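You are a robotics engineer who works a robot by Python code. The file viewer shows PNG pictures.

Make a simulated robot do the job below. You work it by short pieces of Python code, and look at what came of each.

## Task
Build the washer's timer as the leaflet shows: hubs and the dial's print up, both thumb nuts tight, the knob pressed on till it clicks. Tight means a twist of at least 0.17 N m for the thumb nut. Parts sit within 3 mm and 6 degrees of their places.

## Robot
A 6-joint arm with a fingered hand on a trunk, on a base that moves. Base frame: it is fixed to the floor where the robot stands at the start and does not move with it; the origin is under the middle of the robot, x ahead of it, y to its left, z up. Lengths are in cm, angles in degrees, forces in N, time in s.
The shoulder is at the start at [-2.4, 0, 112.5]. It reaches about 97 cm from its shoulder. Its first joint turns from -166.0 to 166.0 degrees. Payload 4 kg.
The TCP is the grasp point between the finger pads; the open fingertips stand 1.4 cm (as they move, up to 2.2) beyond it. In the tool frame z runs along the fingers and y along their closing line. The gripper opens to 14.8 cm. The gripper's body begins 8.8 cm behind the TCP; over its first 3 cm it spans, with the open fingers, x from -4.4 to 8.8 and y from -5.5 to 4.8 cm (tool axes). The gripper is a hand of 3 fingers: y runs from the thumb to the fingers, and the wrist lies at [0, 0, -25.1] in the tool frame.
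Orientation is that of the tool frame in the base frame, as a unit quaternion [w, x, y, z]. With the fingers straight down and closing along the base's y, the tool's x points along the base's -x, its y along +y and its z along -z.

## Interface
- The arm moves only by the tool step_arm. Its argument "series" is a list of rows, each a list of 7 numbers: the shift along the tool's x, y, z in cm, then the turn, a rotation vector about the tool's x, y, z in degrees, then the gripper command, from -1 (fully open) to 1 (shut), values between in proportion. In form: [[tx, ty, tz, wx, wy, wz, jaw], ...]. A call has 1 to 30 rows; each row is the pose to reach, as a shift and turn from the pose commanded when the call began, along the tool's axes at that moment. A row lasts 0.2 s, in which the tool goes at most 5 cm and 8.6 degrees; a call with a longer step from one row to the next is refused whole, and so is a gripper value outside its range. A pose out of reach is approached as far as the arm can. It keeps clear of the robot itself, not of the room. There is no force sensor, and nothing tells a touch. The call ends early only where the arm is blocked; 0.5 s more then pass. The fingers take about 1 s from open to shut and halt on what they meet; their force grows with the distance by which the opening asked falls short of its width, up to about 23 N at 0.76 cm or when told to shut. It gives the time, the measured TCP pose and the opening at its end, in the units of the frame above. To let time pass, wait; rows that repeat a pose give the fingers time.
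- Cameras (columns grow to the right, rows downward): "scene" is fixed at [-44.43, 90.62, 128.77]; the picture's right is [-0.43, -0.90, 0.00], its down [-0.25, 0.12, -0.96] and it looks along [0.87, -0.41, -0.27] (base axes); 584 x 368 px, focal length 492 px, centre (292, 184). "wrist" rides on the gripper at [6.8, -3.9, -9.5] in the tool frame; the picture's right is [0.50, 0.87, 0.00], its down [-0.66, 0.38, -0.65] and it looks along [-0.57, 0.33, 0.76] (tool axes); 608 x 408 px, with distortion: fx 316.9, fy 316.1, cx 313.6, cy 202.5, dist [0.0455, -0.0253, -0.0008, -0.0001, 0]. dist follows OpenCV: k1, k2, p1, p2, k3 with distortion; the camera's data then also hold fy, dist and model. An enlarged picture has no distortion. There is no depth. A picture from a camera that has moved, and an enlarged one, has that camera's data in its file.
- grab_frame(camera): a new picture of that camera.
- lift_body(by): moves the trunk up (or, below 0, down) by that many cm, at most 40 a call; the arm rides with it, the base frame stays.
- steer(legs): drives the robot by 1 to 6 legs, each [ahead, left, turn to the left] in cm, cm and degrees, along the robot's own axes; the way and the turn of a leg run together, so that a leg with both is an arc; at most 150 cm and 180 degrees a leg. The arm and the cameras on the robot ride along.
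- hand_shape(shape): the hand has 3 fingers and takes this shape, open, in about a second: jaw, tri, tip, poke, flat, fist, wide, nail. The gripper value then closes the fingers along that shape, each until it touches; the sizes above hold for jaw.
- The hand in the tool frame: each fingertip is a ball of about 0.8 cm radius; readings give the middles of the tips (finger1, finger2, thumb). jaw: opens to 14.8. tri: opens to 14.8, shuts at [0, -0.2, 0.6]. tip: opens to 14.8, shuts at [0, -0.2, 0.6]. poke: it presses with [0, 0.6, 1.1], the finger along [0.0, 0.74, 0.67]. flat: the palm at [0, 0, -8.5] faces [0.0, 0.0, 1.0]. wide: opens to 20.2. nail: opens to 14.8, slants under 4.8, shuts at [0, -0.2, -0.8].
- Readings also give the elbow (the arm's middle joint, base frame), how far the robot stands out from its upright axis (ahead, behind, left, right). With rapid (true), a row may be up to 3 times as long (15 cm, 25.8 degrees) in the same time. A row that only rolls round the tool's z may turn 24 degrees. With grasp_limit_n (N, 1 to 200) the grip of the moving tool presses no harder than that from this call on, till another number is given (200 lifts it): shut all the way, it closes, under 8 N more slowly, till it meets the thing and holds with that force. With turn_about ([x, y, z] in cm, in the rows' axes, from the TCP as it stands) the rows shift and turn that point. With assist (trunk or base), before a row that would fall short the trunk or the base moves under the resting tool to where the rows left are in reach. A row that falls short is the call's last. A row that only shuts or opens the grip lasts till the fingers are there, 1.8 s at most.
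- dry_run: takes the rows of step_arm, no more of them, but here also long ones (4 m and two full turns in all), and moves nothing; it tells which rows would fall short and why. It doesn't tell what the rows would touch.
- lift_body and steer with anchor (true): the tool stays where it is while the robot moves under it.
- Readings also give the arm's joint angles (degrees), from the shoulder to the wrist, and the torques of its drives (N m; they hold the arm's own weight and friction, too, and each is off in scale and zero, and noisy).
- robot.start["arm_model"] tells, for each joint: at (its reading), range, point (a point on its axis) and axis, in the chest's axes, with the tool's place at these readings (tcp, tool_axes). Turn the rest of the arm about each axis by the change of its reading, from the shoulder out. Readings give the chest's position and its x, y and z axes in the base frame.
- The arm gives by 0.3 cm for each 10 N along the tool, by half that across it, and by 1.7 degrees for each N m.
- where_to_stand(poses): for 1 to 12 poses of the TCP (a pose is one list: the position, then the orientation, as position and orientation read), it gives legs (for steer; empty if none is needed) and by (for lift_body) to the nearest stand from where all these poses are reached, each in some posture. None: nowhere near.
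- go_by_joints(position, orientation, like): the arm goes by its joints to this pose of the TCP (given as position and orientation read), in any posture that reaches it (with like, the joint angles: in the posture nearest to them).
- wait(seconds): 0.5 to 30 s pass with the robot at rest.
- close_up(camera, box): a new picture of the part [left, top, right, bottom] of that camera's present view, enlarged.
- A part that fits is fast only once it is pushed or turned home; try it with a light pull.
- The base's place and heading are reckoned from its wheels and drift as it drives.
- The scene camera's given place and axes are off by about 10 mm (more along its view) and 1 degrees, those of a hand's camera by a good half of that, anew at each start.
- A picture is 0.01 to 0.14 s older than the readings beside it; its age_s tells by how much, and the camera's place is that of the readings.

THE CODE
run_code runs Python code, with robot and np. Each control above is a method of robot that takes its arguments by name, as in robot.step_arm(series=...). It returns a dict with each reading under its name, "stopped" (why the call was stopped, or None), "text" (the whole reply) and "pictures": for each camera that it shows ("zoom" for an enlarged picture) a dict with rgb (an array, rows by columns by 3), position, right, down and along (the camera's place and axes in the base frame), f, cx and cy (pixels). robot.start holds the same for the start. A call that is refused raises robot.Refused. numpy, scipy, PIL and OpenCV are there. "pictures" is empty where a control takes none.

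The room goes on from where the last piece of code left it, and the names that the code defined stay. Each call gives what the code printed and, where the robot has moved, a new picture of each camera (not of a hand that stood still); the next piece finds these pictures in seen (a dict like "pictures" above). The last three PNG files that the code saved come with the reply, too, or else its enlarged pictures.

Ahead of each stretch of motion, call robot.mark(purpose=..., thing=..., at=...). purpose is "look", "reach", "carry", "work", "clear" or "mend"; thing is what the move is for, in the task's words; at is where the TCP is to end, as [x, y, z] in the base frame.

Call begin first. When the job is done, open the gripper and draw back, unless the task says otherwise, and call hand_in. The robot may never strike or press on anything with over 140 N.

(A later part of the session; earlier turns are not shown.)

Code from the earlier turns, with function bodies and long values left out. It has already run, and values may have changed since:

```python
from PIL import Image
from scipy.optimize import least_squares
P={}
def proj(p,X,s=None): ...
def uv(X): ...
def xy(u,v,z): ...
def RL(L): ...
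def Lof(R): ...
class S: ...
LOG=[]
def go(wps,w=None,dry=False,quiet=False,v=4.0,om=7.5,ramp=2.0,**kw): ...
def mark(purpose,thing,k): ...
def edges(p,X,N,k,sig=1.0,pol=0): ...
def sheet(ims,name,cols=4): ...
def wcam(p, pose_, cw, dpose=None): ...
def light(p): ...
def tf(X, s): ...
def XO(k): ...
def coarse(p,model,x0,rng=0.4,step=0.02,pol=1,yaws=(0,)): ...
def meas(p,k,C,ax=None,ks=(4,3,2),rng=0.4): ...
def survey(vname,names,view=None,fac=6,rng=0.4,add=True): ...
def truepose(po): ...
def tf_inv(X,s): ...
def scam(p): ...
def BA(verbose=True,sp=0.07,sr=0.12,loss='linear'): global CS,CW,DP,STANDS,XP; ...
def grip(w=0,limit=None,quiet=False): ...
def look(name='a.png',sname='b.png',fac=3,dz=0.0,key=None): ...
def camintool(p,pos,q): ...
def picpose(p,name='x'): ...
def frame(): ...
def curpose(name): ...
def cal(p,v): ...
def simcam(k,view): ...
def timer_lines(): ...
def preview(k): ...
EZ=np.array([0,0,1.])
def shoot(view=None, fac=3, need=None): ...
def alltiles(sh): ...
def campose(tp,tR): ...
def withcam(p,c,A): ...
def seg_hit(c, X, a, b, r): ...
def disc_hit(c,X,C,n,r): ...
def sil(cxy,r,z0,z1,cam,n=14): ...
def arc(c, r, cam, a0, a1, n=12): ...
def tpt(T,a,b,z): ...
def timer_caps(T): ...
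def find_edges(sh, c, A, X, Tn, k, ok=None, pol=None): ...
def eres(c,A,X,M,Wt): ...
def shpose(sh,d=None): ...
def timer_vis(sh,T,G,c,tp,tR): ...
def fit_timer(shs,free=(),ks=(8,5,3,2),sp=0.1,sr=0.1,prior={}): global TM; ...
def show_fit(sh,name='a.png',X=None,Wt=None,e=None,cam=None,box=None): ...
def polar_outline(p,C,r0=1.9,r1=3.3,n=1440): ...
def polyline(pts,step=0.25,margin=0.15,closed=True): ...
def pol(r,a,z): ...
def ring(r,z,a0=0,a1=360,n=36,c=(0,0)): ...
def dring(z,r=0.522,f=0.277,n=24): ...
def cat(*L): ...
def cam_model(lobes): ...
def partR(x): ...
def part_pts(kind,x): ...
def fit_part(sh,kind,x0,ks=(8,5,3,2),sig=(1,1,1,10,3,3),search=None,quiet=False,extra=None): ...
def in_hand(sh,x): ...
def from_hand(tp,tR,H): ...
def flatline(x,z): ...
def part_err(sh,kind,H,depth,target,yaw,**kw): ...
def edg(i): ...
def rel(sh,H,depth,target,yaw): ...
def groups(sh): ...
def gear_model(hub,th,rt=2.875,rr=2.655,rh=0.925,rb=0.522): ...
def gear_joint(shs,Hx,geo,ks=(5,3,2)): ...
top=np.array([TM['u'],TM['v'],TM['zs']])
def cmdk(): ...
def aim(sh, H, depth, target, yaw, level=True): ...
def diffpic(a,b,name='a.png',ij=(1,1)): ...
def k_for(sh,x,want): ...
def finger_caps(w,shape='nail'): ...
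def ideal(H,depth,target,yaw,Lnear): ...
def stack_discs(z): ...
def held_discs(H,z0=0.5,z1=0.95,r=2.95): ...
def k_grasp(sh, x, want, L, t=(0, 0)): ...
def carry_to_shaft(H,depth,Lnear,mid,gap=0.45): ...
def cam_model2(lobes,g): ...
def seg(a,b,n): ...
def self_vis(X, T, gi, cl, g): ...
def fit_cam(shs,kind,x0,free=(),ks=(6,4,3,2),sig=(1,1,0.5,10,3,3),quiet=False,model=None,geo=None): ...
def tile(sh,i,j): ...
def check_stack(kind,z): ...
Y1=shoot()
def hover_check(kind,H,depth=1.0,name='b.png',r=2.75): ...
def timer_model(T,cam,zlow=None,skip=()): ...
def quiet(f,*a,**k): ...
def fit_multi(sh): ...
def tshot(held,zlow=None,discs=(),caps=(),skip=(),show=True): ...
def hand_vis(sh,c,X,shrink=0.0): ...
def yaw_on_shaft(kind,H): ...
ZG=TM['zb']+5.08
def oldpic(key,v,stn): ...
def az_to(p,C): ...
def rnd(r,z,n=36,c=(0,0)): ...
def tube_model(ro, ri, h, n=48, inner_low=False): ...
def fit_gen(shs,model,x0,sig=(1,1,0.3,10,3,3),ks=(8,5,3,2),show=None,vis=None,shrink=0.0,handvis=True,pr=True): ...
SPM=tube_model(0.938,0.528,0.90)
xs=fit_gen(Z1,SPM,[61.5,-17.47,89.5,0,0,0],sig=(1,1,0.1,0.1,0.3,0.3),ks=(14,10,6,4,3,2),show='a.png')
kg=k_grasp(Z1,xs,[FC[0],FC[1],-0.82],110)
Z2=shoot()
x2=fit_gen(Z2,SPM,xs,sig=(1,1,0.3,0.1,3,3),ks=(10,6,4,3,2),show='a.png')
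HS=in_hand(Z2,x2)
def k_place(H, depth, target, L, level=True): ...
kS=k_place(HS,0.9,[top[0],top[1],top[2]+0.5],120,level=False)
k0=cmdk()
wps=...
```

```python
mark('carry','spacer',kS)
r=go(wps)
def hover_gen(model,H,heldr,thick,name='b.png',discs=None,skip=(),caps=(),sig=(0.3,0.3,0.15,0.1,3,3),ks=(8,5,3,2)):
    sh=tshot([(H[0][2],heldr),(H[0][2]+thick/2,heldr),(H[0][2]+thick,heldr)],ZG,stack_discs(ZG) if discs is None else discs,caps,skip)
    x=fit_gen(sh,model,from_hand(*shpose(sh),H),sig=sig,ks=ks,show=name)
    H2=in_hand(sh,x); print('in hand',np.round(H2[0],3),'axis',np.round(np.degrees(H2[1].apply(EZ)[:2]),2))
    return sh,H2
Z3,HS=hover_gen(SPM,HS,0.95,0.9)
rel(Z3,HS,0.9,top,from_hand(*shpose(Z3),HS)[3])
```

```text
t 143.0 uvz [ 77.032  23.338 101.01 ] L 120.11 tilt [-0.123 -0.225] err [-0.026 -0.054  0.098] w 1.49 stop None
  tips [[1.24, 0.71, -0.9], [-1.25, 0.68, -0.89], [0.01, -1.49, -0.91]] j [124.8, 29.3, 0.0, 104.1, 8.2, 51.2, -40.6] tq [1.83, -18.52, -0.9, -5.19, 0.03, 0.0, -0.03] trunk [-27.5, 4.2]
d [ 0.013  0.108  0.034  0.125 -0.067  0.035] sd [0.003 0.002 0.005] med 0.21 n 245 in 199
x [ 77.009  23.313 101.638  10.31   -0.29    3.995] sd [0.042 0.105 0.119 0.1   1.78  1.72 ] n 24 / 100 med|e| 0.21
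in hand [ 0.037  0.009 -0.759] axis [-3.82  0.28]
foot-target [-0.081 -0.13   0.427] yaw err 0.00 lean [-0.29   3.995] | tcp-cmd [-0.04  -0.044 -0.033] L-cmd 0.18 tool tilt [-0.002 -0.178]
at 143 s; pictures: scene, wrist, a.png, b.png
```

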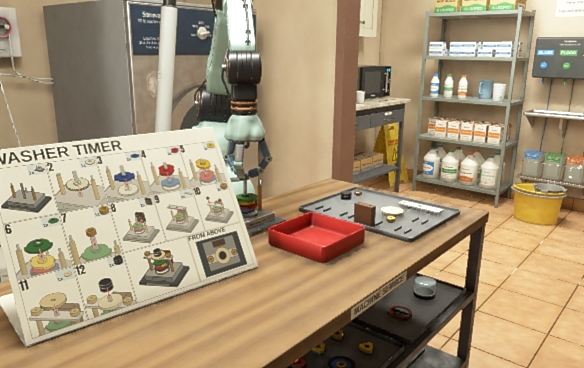

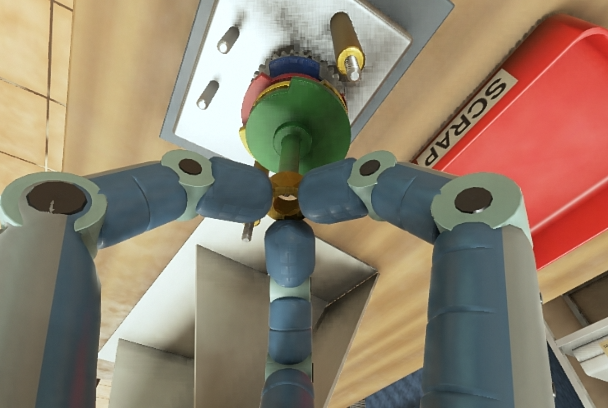

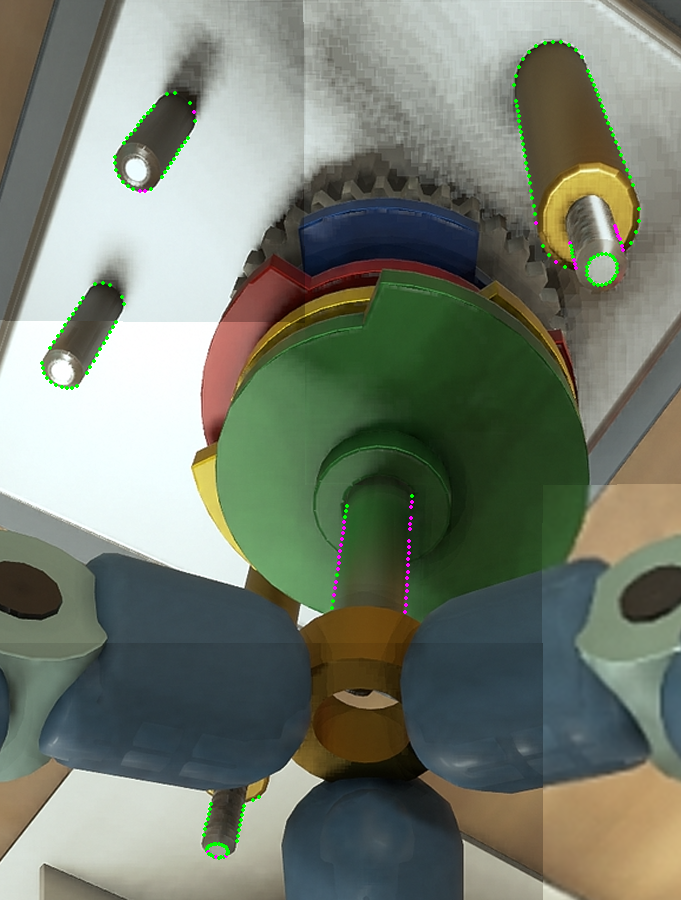

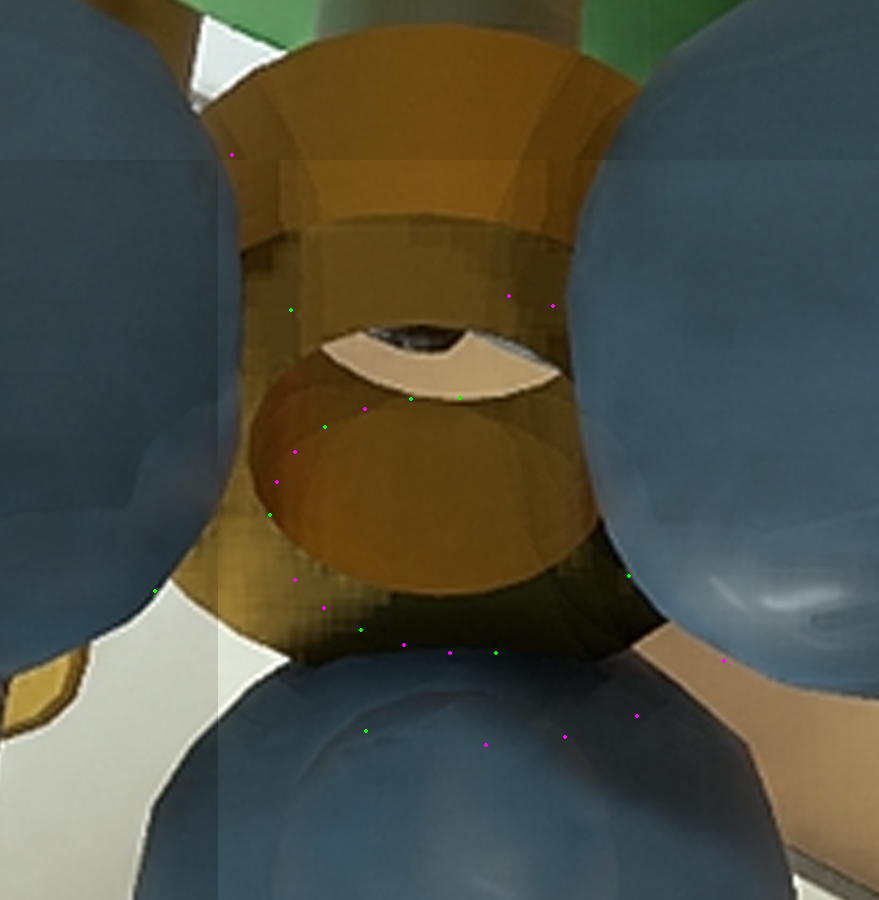

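```python
def tube_model(ro,ri,h,n=72):
    def m(cl):
        out=[]
        X,T=rnd(ro,0,n); out.append((X,T))
        X,T=rnd(ri,0,n*2//3); out.append((X,T))
        X,T=rnd(ro,-h,n); k=((cl[:2]-X[:,:2])*X[:,:2]).sum(1)/ro/np.linalg.norm(cl[:2]-X[:,:2],axis=1)>0.25; out.append((X[k],T[k]))
        X,T=rnd(ri,-h,n*2//3); t=h/(cl[2]+h); Y=X+(cl-X)*t; k=np.linalg.norm(Y[:,:2],axis=1)<ri-0.03; out.append((X[k],T[k]))
        d=np.linalg.norm(cl[:2]); a0=np.arctan2(cl[1],cl[0]); da=np.arccos(min(1,ro/d))
        for s in(-1,1):
            z=np.linspace(-0.15*h,-0.85*h,5); out.append((np.c_[np.full(5,ro*np.cos(a0+s*da)),np.full(5,ro*np.sin(a0+s*da)),z],np.tile([0,0,1.],(5,1))))
        return np.vstack([o[0] for o in out]),np.vstack([o[1] for o in out])
    return m
SPM=tube_model(0.938,0.528,0.90)
def score_gen(sh,model,x,k=2,shrink=0.0):
    c,A=campose(*shpose(sh)); cl=partR(x).inv().apply(c-xy(*x[:3])); Xl,Tl=model(cl); X=partR(x).apply(Xl)+xy(*x[:3])
    ok=hand_vis(sh,c,X,shrink); M,Wt=find_edges(sh,c,A,X,partR(x).apply(Tl),k,ok); e=eres(c,A,X,M,Wt); used=np.abs(Wt).reshape(len(X),-1).sum(1)>0
    return (used&(np.abs(e)<0.6)).sum()/max(ok.sum(),1), ok.sum()
def fit_search(sh,model,H,dxy=(-0.2,0,0.2),dz=(0,0.2),**kw):
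    res=[]
    for a in dxy:
        for b in dxy:
            for c_ in dz:
                x0=from_hand(*shpose(sh),(H[0]+np.array([a,b,c_]),H[1]))
                x=fit_gen(sh,model,x0,pr=False,**kw); res.append((score_gen(sh,model,x)[0],x))
    res.sort(key=lambda t:-t[0]); print([round(t[0],2) for t in res[:6]])
    return res[0][1]
H0=in_hand(Z2,x2)
x3=fit_search(Z3,SPM,H0,sig=(0.5,0.5,0.4,0.1,10,10),ks=(8,5,3,2))
x3=fit_gen(Z3,SPM,x3,sig=(0.5,0.5,0.4,0.1,10,10),ks=(3,2,2),show='b.png'); HS=in_hand(Z3,x3); print(HS[0],np.degrees(HS[1].apply(EZ)[:2]))
rel(Z3,HS,0.9,top,x3[3])
```

```text
[np.float64(0.93), np.float64(0.93), np.float64(0.93), np.float64(0.93), np.float64(0.92), np.float64(0.33)]
x [ 77.081  23.37  101.339  10.31    0.189   0.925] sd [0.008 0.019 0.025 0.1   0.451 0.333] n 101 / 169 med|e| 0.22
[-0.021 -0.063 -0.46 ] [-0.747 -0.189]
foot-target [-0.017 -0.024  0.126] yaw err -0.00 lean [0.189 0.925] | tcp-cmd [-0.04  -0.044 -0.033] L-cmd 0.18 tool tilt [-0.002 -0.178]
at 143 s; pictures: b.png
```

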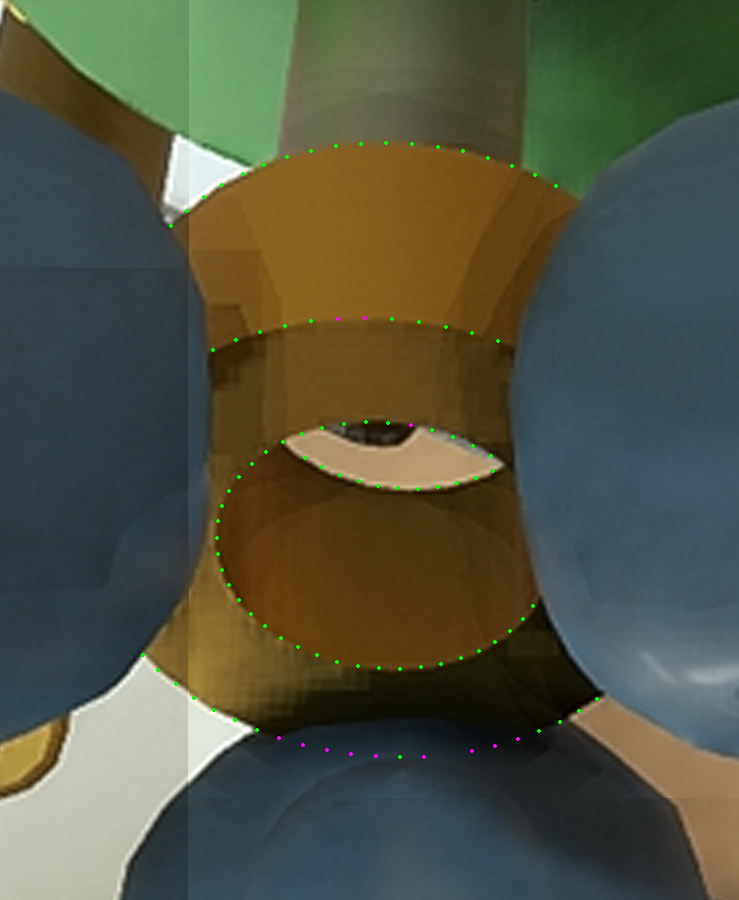

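```python
k=cmdk(); k[0]+=0.017; k[1]+=0.03; k[2]-=0.65
mark('carry','spacer',[k[0],k[1],ZG+0.5,120,0,0])
r=go([k],v=0.2)
def hover_gen(model,H,heldr,thick,name='b.png',discs=None,skip=(),caps=(),search=True,zlow=None,dz=(-0.2,0,0.2)):
    sh=tshot([(H[0][2],heldr),(H[0][2]+thick/2,heldr),(H[0][2]+thick,heldr)],ZG if zlow is None else zlow,stack_discs(ZG) if discs is None else discs,caps,skip)
    sig=(0.5,0.5,0.4,0.1,10,10)
    x=fit_gen(sh,model,from_hand(*shpose(sh),H),sig=sig,pr=False)
    if search and score_gen(sh,model,x)[0]<0.8: x=fit_search(sh,model,H,dz=dz,sig=sig)
    x=fit_gen(sh,model,x,sig=sig,ks=(3,2),show=name)
    H2=in_hand(sh,x); print('score %.2f'%score_gen(sh,model,x)[0],'in hand',np.round(H2[0],3),'axis',np.round(np.degrees(H2[1].apply(EZ)[:2]),2))
    return sh,H2
Z4,HS=hover_gen(SPM,HS,0.95,0.9)
rel(Z4,HS,0.9,top,from_hand(*shpose(Z4),HS)[3])
```

```text
t 144.4 uvz [ 77.133  23.321 100.28 ] L 120.11 tilt [-0.094 -0.065] err [ 0.058 -0.101  0.018] w 1.49 stop None
  tips [[1.24, 0.71, -0.9], [-1.25, 0.68, -0.89], [0.01, -1.49, -0.91]] j [124.8, 29.8, 0.0, 104.5, 8.3, 50.3, -40.7] tq [1.56, -17.88, -0.82, -5.11, 0.04, 0.0, -0.11] trunk [-27.5, 4.2]
d [ 0.127  0.095  0.071  0.076 -0.046  0.006] sd [0.002 0.002 0.005] med 0.22 n 239 in 202
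x [ 77.112  23.45  100.739  10.272   0.322   1.123] sd [0.008 0.019 0.025 0.1   0.477 0.408] n 96 / 169 med|e| 0.17
score 0.86 in hand [-0.015 -0.064 -0.465] axis [-1.06 -0.29]
foot-target [ 0.012  0.053 -0.474] yaw err 0.00 lean [0.322 1.123] | tcp-cmd [-0.027  0.012  0.012] L-cmd 0.14 tool tilt [-0.033 -0.066]
at 144 s; pictures: scene, wrist, a.png, b.png
```

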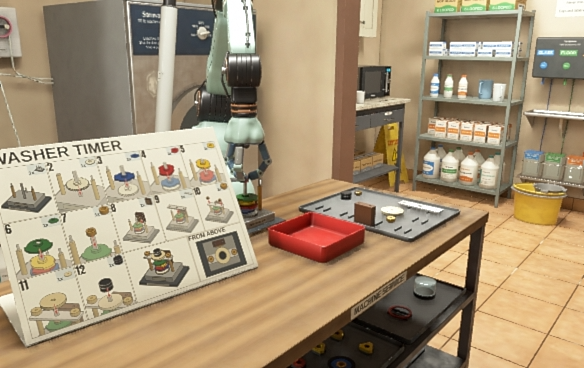

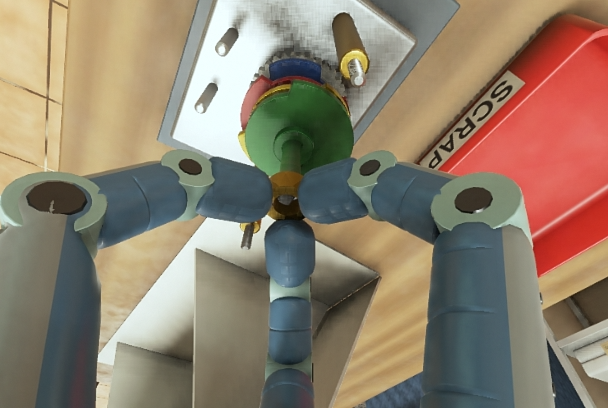

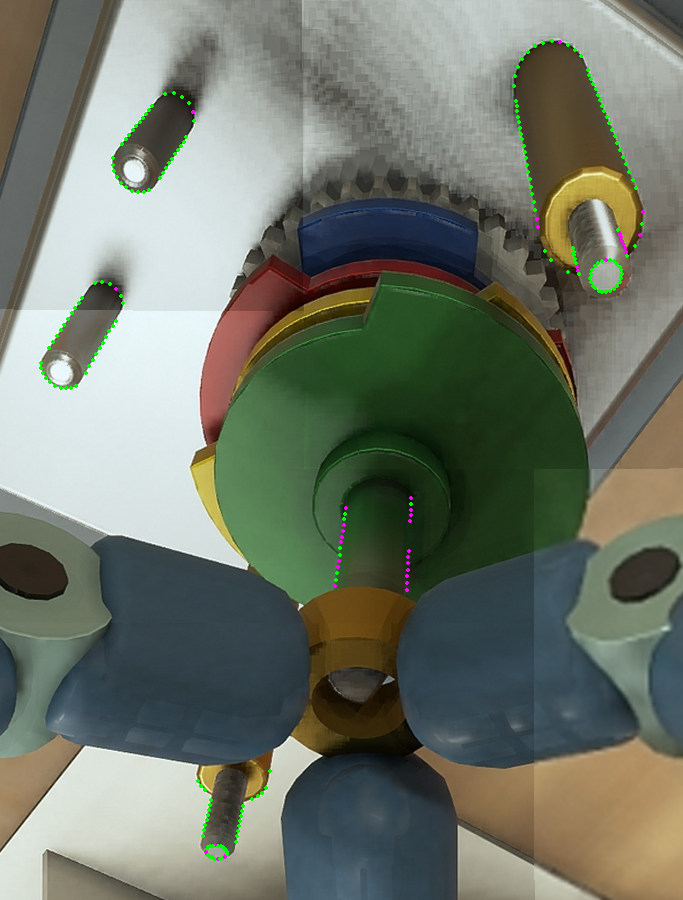

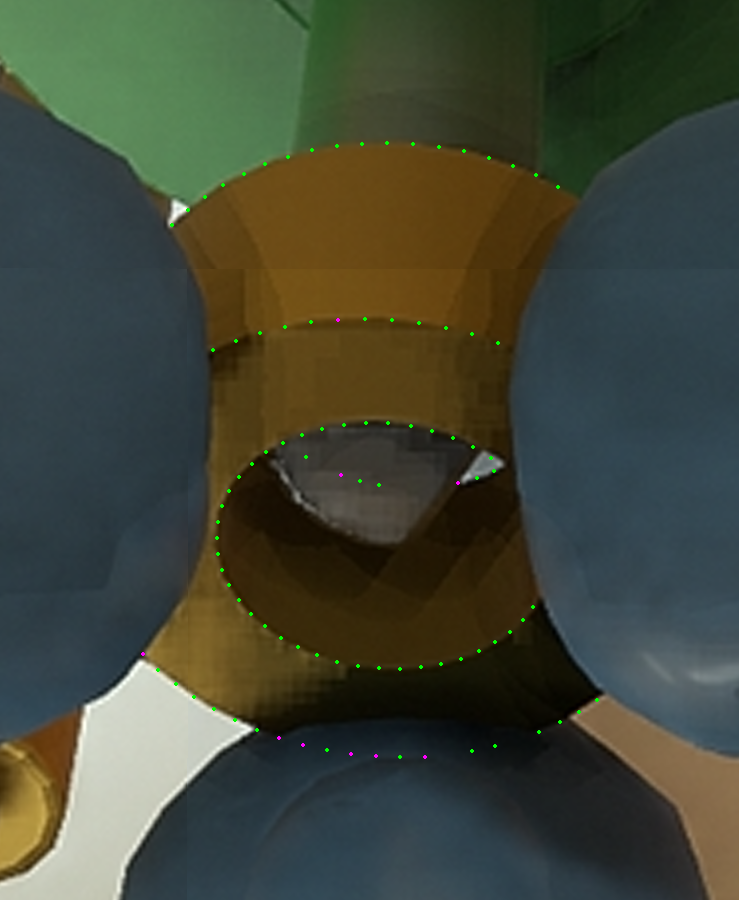

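```python
k=cmdk(); k[1]-=0.035; k[2]-=(99.84-ZG-0.06)
r=go([k],v=0.7)
Z5,HS=hover_gen(SPM,HS,0.95,0.9,skip=('shaft',))
rel(Z5,HS,0.9,[top[0],top[1],ZG],from_hand(*shpose(Z5),HS)[3])
```

```text
t 146.0 uvz [77.113 23.382 97.41 ] L 120.11 tilt [-0.094 -0.065] err [ 0.038 -0.005  0.072] w 1.53 stop None
  tips [[1.34, 0.6, -0.86], [-1.34, 0.62, -0.97], [0.01, -1.49, -0.91]] j [124.5, 32.4, 0.0, 106.0, 8.8, 46.2, -41.2] tq [1.7, -17.9, -0.89, -4.72, 0.09, 0.11, -0.14] trunk [-27.5, 4.2]
d [-0.023 -0.076 -0.049  0.077  0.023  0.088] sd [0.001 0.001 0.003] med 0.20 n 229 in 185
[np.float64(0.57), np.float64(0.57), np.float64(0.53), np.float64(0.46), np.float64(0.45), np.float64(0.43)]
x [77.224 23.233 97.983 10.297  2.455  0.176] sd [0.013 0.034 0.045 0.1   0.74  0.607] n 74 / 169 med|e| 0.22
score 0.57 in hand [ 0.198 -0.126 -0.659] axis [-0.09 -2.43]
foot-target [ 0.09  -0.15   0.228] yaw err 0.00 lean [2.455 0.176] | tcp-cmd [ 0.022  0.042 -0.014] L-cmd 0.17 tool tilt [-0.023 -0.08 ]
at 146 s; pictures: scene, wrist, a.png, b.png
```

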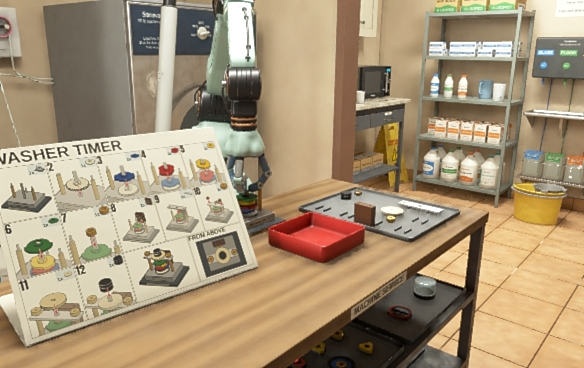

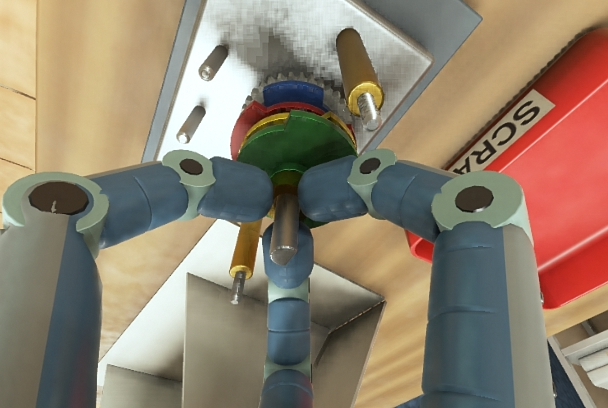

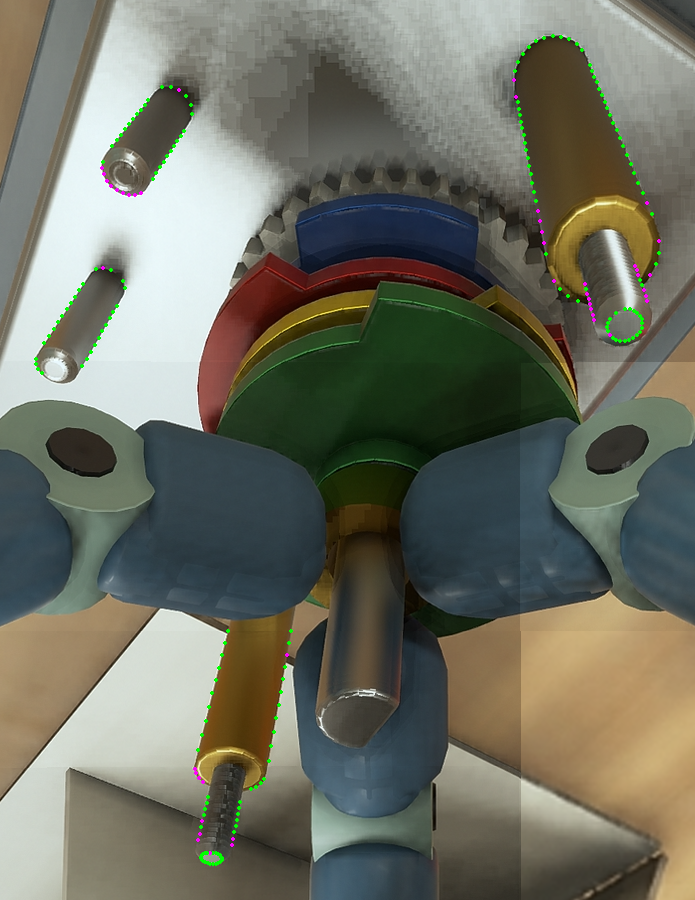

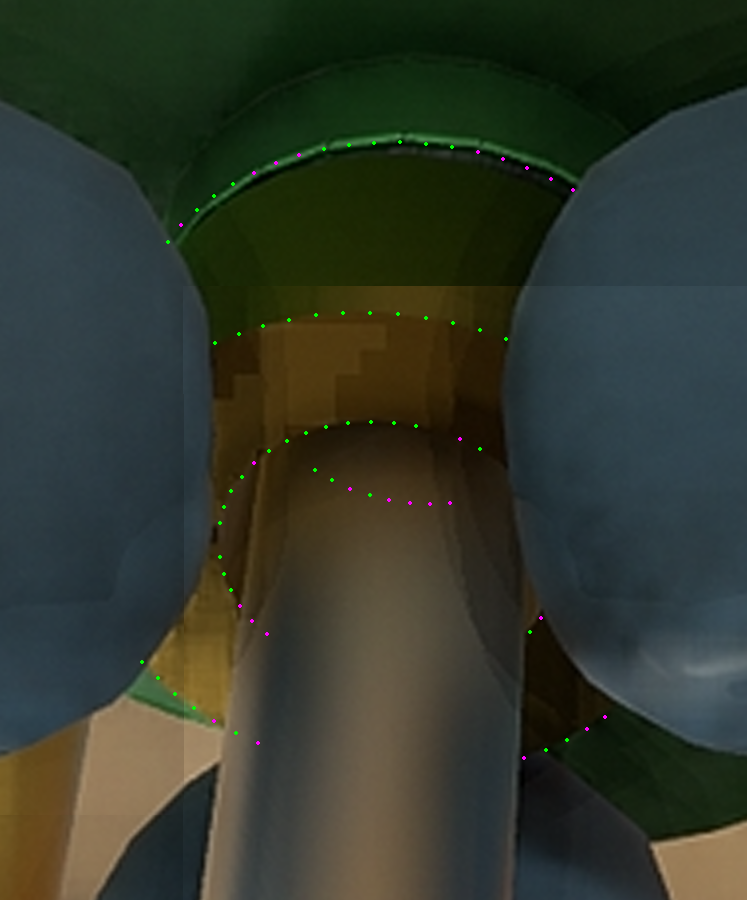

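```python
mark('clear','spacer',cmdk())
r=grip(2.9)
for shp,w in [('nail',2.4),('nail',3.6),('jaw',2.4),('jaw',3.9)]:
    c_=finger_caps(w,shp); print(shp,w,len(c_))
    for a,b,rr in c_[-len(c_)//3:]: print('   ',np.round(a,2),np.round(b,2),rr)
print([k for k in P.keys() if 'blk' in k])
ims=[Image.fromarray(P[k]['rgb']).resize((608,408)) for k in P if 'blk' in k]
sheet(ims[:9],'a.png',cols=3)
```

```text
t 147.2 uvz [77.104 23.386 97.39 ] L 120.11 tilt [-0.094 -0.065] err [ 0.029 -0.002  0.052] w 2.76 stop None
  tips [[1.86, 1.07, -0.72], [-1.9, 1.17, -0.75], [-0.12, -2.21, -0.84]] j [124.5, 32.4, 0.0, 106.1, 8.9, 46.1, -41.2] tq [1.81, -18.86, -0.97, -5.39, 0.09, 0.11, -0.11] trunk [-27.5, 4.2]
nail 2.4 9
    [-0.04 -2.08 -0.82] [-0.04 -4.14 -1.27] 1.1
    [-0.04 -4.14 -1.27] [-0.04 -6.07 -4.13] 1.2
    [-0.04 -6.07 -4.13] [-0.04 -3.98 -8.4 ] 1.3
nail 3.6 9
    [-0.04 -2.68 -0.82] [-0.04 -4.74 -1.27] 1.1
    [-0.04 -4.74 -1.27] [-0.04 -6.38 -4.3 ] 1.2
    [-0.04 -6.38 -4.3 ] [-0.04 -3.98 -8.4 ] 1.3
jaw 2.4 9
    [-0.04 -2.08  0.55] [-0.04 -3.58 -1.  ] 1.1
    [-0.04 -3.58 -1.  ] [-0.04 -5.47 -3.89] 1.2
    [-0.04 -5.47 -3.89] [-0.04 -3.98 -8.4 ] 1.3
jaw 3.9 9
    [-0.04 -2.83  0.55] [-0.04 -4.33 -1.  ] 1.1
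    [-0.04 -4.33 -1.  ] [-0.04 -5.92 -4.06] 1.2
    [-0.04 -5.92 -4.06] [-0.04 -3.98 -8.4 ] 1.3
['w0_blk1', 'v2_blk2', 'v3_blk1', 'v3_blk2', 'v4_blk2', 'y1_blk']
at 147 s; pictures: scene, wrist, a.png
```

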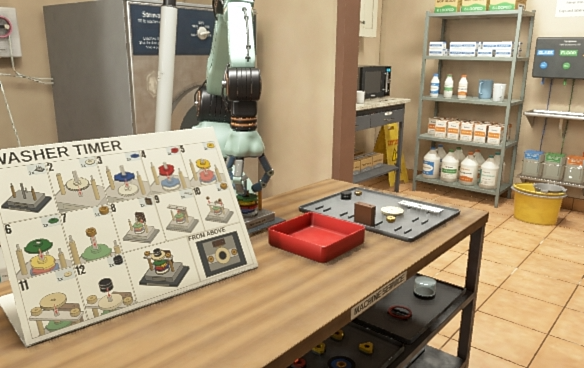

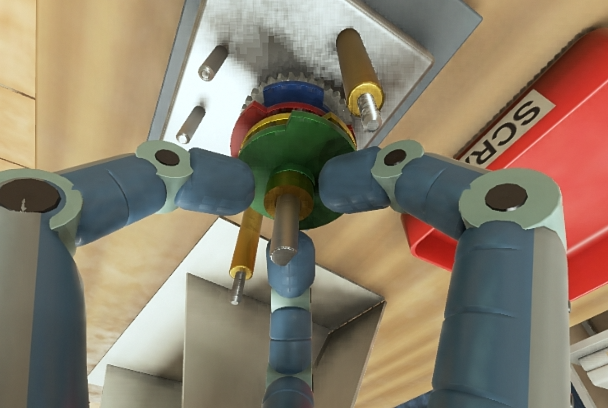

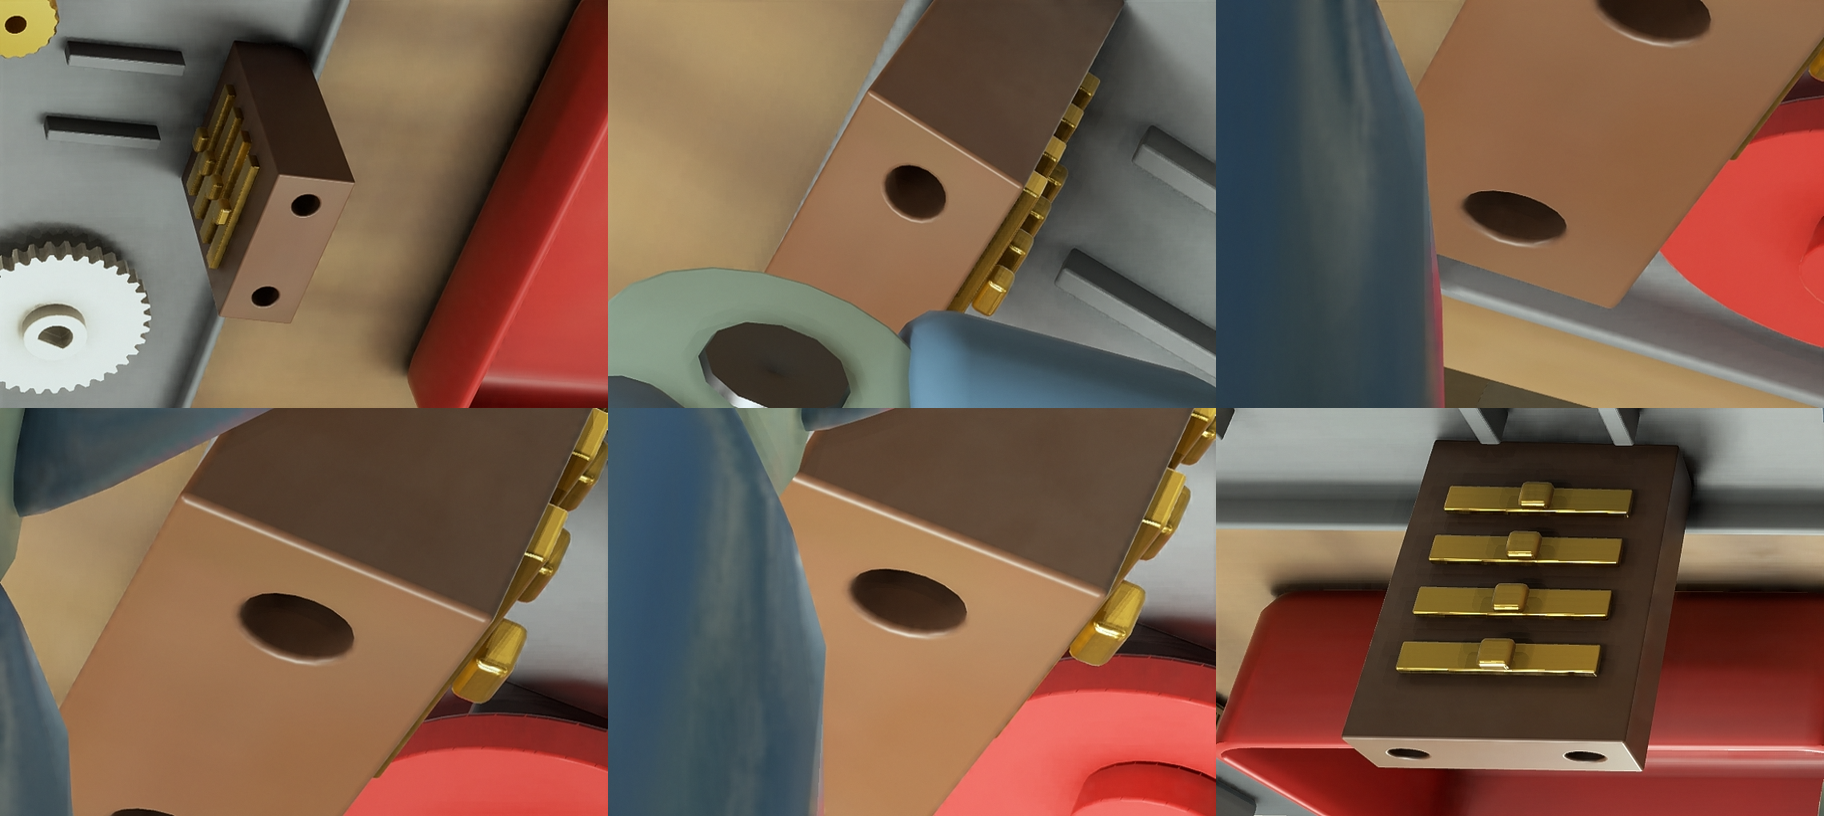

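```python
BG=dict(L=5.4,W=1.8,H=5.7,hy=0.0,hr=0.36,hx=1.589)
def line(a,b,n):
    a=np.array(a,float);b=np.array(b,float); t=np.linspace(0.08,0.92,n)[:,None]; d=(b-a)/np.linalg.norm(b-a)
    return a+(b-a)*t,np.tile(d,(n,1))
def box_edges(cl,lo,hi,step=0.3,sel=None):
    lo=np.array(lo,float);hi=np.array(hi,float); out=[]; idx=0; keep=[]
    for ax in range(3):
        o=[i for i in range(3) if i!=ax]
        for s0 in(0,1):
            for s1 in(0,1):
                a=lo.copy();b=lo.copy(); b[ax]=hi[ax]
                for i,s in zip(o,(s0,s1)): a[i]=b[i]=hi[i] if s else lo[i]
                vis=[(cl[i]>hi[i]) if s else (cl[i]<lo[i]) for i,s in zip(o,(s0,s1))]
                n=step[ax] if not np.isscalar(step) else max(3,int((hi[ax]-lo[ax])/step))
                X,T=line(a,b,n); out.append((X,T,np.full(n,any(vis)),np.full(n,all(vis))))
    return [np.concatenate([o[i] for o in out]) for i in range(4)]
def blk_all(cl,g):
    X,T,v,cre=box_edges(cl,[-g['L']/2,-g['W']/2-g['hy'],-g['H']],[g['L']/2,g['W']/2-g['hy'],0],step=(20,8,20))
    Xs=[X];Ts=[T];vs=[v]
    for s in(-1,1):
        a,b=rnd(g['hr'],0,20,(s*g['hx'],0)); Xs.append(a);Ts.append(b);vs.append(np.full(20,cl[2]>0))
    return np.vstack(Xs),np.vstack(Ts),np.concatenate(vs)
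def blk_model(cl):
    X,T,v=blk_all(cl,BG); return X[v],T[v]
def fit_geo(shs,allf,g0,free,xs0,sig=(1,1,0.3,10,0.3,0.3),ks=(8,5,3,2),gsig=0.3,show=None,handvis=True,vis=None):
    # one pose per shot, shared geometry
    g=dict(g0); xs0=np.array(xs0,float); n=len(shs); y=np.r_[xs0.ravel(),[g[f] for f in free]]; y0=y.copy(); sg=np.r_[np.tile(sig,n),np.full(len(free),gsig)]
    cams=[campose(*shpose(sh)) for sh in shs]
    def un(y):
        gg=dict(g); gg.update(zip(free,y[6*n:])); return y[:6*n].reshape(n,6),gg
    for k in ks:
        xs_,gg=un(y); D=[]
        for sh,(c,A),x in zip(shs,cams,xs_):
            cl=partR(x).inv().apply(c-xy(*x[:3])); Xl,Tl,v=allf(cl,gg); X=partR(x).apply(Xl)+xy(*x[:3])
            ok=v&(hand_vis(sh,c,X) if handvis else True)
            if vis is not None: ok&=vis(c,X)
            M,Wt=find_edges(sh,c,A,X,partR(x).apply(Tl),k,ok); D.append((c,A,cl,M,Wt))
        def res(y):
            xs_,gg=un(y)
            return np.r_[np.concatenate([eres(c,A,partR(x).apply(allf(cl,gg)[0])+xy(*x[:3]),M,Wt) for (c,A,cl,M,Wt),x in zip(D,xs_)]),(y-y0)/sg]
        s=least_squares(res,y,loss='soft_l1',f_scale=max(0.4,k/5)); y=s.x
    sd=np.sqrt(np.diag(np.linalg.inv(s.jac.T@s.jac))); xs_,gg=un(y)
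    print(np.round(xs_,3)); print({f:(round(gg[f],3),round(s_,3)) for f,s_ in zip(free,sd[6*n:])})
    if show:
        for (c,A,cl,M,Wt),x,sh,nm in zip(D,xs_,shs,show):
            if nm:
                X=partR(x).apply(allf(cl,gg)[0])+xy(*x[:3]); show_fit(sh,nm,X,Wt,eres(c,A,X,M,Wt),(c,A))
    return xs_,gg
for n in ['Y1','R1','G1','T1','B1']:
    sh=globals()[n]; tp,tR=shpose(sh); c,A=campose(tp,tR); print(n,np.round(uv(tp),1),round(Lof(tR)),len(sh['tiles']),proj(withcam(sh['view'],c,A),xy(55.9,3.85,92)[None]))
xb,gg=fit_geo([Y1],blk_all,BG,['L','W','H','hy','hr'],[[55.88,3.85,94.3,-1.8,0,0]],ks=(14,10,6,4,3,2),show=['a.png'])
```

```text
Y1 [ 47.6 -11.8  92.4] 90 16 [[192.109 327.776]]
R1 [47.  -0.1 93.6] 175 16 [[  85.868 -102.738]]
G1 [ 66.2 -10.5  91.9] 162 4 [[143.333 360.859]]
T1 [ 68.5   9.1 104.1] 90 16 [[522.053 -11.927]]
B1 [71.7  0.7 92.5] 41 4 [[644.17  -22.173]]
[[55.973  3.704 94.188 -2.678 -0.006 -0.351]]
{'L': (np.float64(5.444), np.float64(0.077)), 'W': (np.float64(1.995), np.float64(0.057)), 'H': (np.float64(5.7), np.float64(0.064)), 'hy': (np.float64(-0.334), np.float64(0.037)), 'hr': (np.float64(0.688), np.float64(0.018))}
at 147 s; pictures: a.png
```

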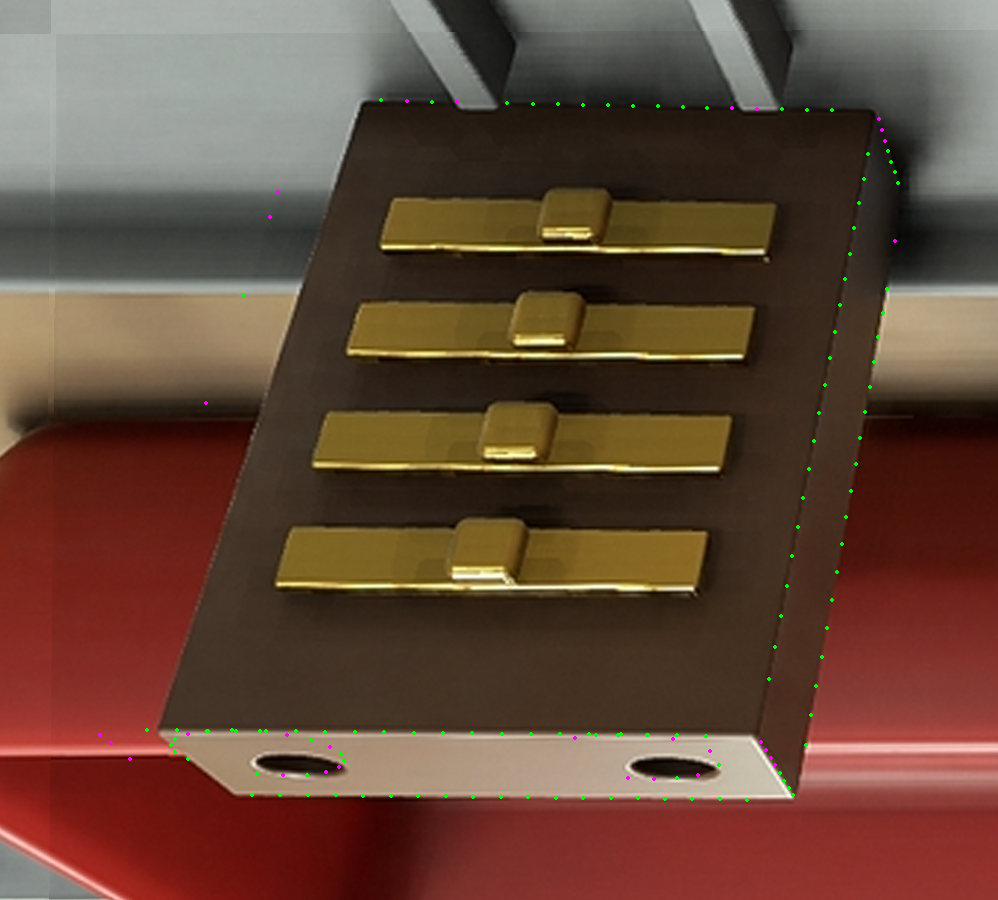

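```python
BG.update(L=4.9)
xb,gg=fit_geo([Y1],blk_all,BG,['L','W','H','hy'],[[56.15,3.85,94.2,-2.3,0,0]],ks=(8,6,4,3,2),show=['a.png'])
```

```text
[[56.077  2.926 94.299  0.629  0.53   0.872]]
{'L': (np.float64(4.831), np.float64(0.098)), 'W': (np.float64(2.17), np.float64(0.107)), 'H': (np.float64(5.531), np.float64(0.089)), 'hy': (np.float64(-0.711), np.float64(0.073))}
at 147 s; pictures: a.png
```

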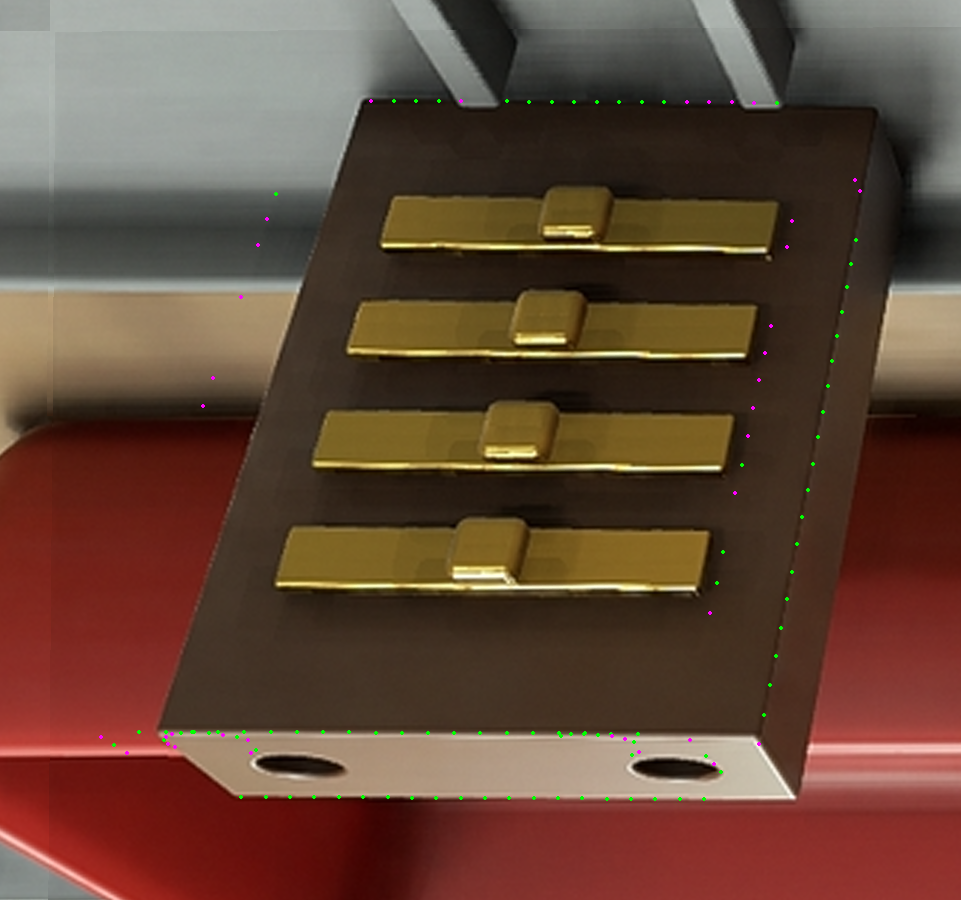

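```python
xb,gg=fit_geo([Y1],blk_all,BG,['L','W','H','hy'],[[55.7,3.75,94.2,-2.6,0,0]],ks=(8,6,4,3,2),show=['a.png'])
```

```text
[[55.762  4.135 94.175 -2.672 -0.008 -0.335]]
{'L': (np.float64(4.956), np.float64(0.033)), 'W': (np.float64(2.0), np.float64(0.041)), 'H': (np.float64(5.716), np.float64(0.04)), 'hy': (np.float64(0.023), np.float64(0.025))}
at 147 s; pictures: a.png
```

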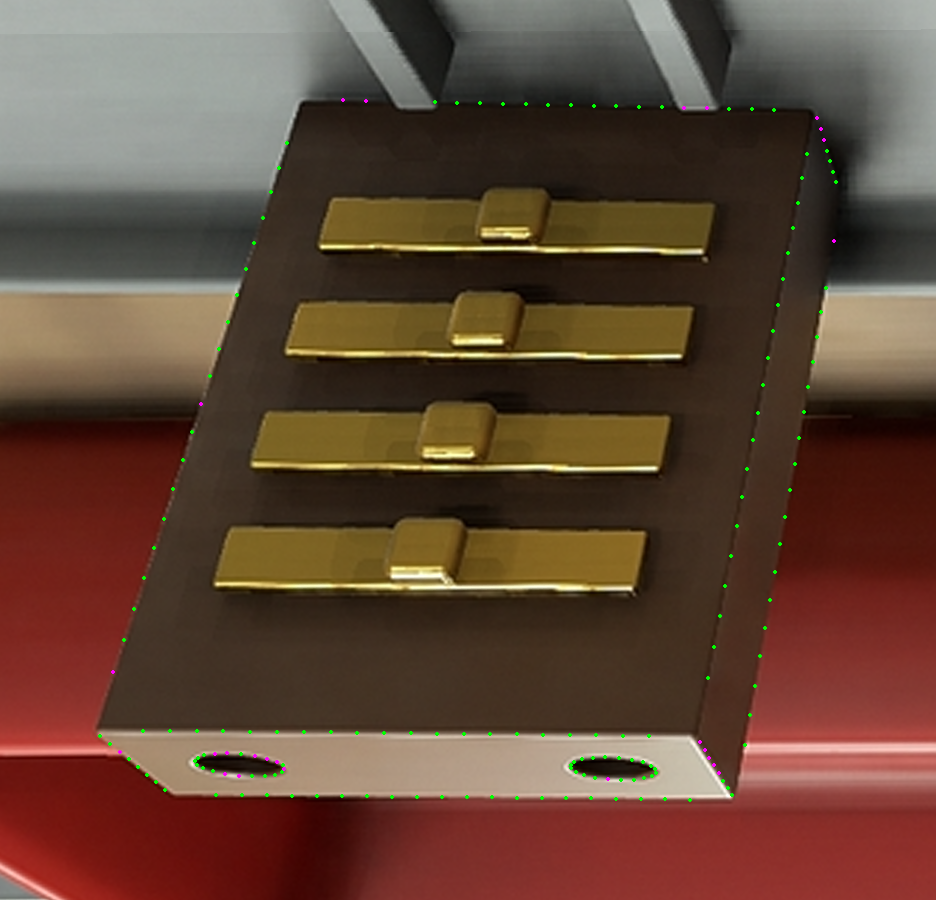

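```python
BG.update(L=4.95,W=2.0,H=5.7,hy=0)
k0=cmdk(); kh=[55.8,3.4,97.6,207.3,0,0]
wps=[[k0[0],k0[1],99.5,120,0,0],[k0[0]-0.1,k0[1]-0.1,101.4,120,0,0],[73.5,19.5,103,138,0,0],[62,8.5,101,188,0,0],kh]
mark('clear','spacer',wps[1])
mark('reach','contact block',kh)
r=go(wps)
r=robot.hand_shape(shape='jaw'); S.g=-1.0; S.r=r; print(r['gripper_width'],r['fingertips'])
K1=shoot(); alltiles(K1)
x0=[55.8,4.0,94.25,-2.7,0,0]
res=[]
for du in(-0.25,0,0.25):
    for dv in(-0.25,0,0.25):
        x=fit_gen(K1,blk_model,np.array(x0)+[du,dv,0,0,0,0],sig=(1,1,0.3,5,0.3,0.3),pr=False); res.append((score_gen(K1,blk_model,x)[0],x))
res.sort(key=lambda t:-t[0]); print([round(t[0],2) for t in res])
xk=fit_gen(K1,blk_model,res[0][1],sig=(1,1,0.3,5,0.3,0.3),ks=(3,2),show='a.png')
```

```text
t 150.7 uvz [55.877  3.247 97.57 ] L 207.48 tilt [0.159 0.201] err [ 0.077 -0.153 -0.03 ] w 2.88 stop None
  tips [[1.86, 1.07, -0.72], [-2.03, 1.12, -0.8], [-0.12, -2.21, -0.84]] j [97.1, 47.5, 0.0, 71.2, 8.4, 62.5, -98.7] tq [3.59, -25.05, -0.6, -5.95, 0.01, 0.04, -0.03] trunk [-27.5, 4.2]
14.53 [[7.0, 3.93, 0.68], [-6.87, 3.98, 0.74], [-0.01, -7.98, 0.67]]
[np.float64(0.56), np.float64(0.55), np.float64(0.54), np.float64(0.54), np.float64(0.53), np.float64(0.28), np.float64(0.26), np.float64(0.22), np.float64(0.22)]
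x [55.687  3.912 94.109 -2.045 -1.09  -0.481] sd [0.012 0.006 0.03  0.084 0.141 0.093] n 159 / 184 med|e| 0.39
at 152 s; pictures: scene, wrist, a.png
```

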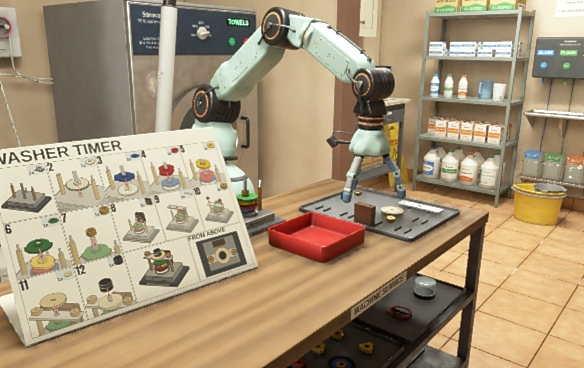

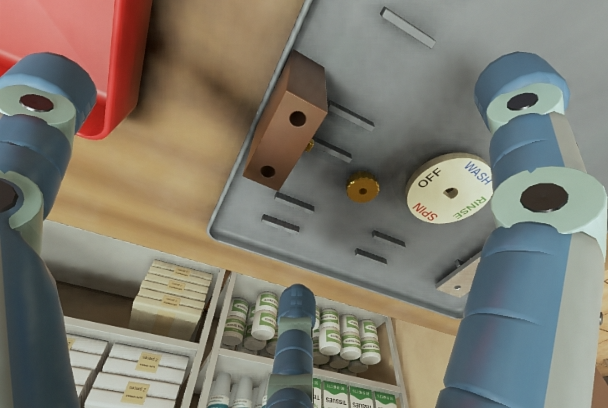

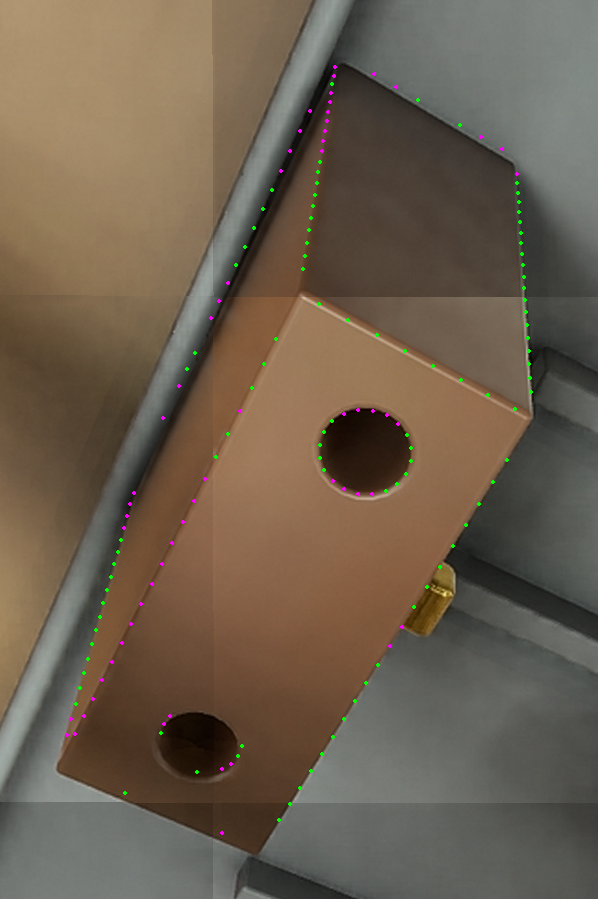

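```python
def vis_blk(c,X):
    q=np.array([uv(x) for x in X]); return ~((q[:,2]<89.7)&(q[:,1]>4.55)&(uv(c)[1]>4.5))
xb,gg=fit_geo([Y1,K1],blk_all,BG,['L','W','H','hy','hr','hx'],[[55.762,4.135,94.175,-2.67,0,0],[55.7,3.9,94.15,-2.3,0,0]],sig=(1,1,0.3,10,0.2,0.2),ks=(8,6,4,3,2),show=['b.png','a.png'],vis=vis_blk)
```

```text
[[55.79   4.192 94.157 -2.604 -0.003 -0.34 ]
 [55.702  3.932 94.198 -2.17  -0.335 -0.023]]
{'L': (np.float64(4.972), np.float64(0.087)), 'W': (np.float64(1.988), np.float64(0.035)), 'H': (np.float64(5.74), np.float64(0.101)), 'hy': (np.float64(0.002), np.float64(0.006)), 'hr': (np.float64(0.359), np.float64(0.007)), 'hx': (np.float64(1.602), np.float64(0.028))}
at 152 s; pictures: b.png, a.png
```

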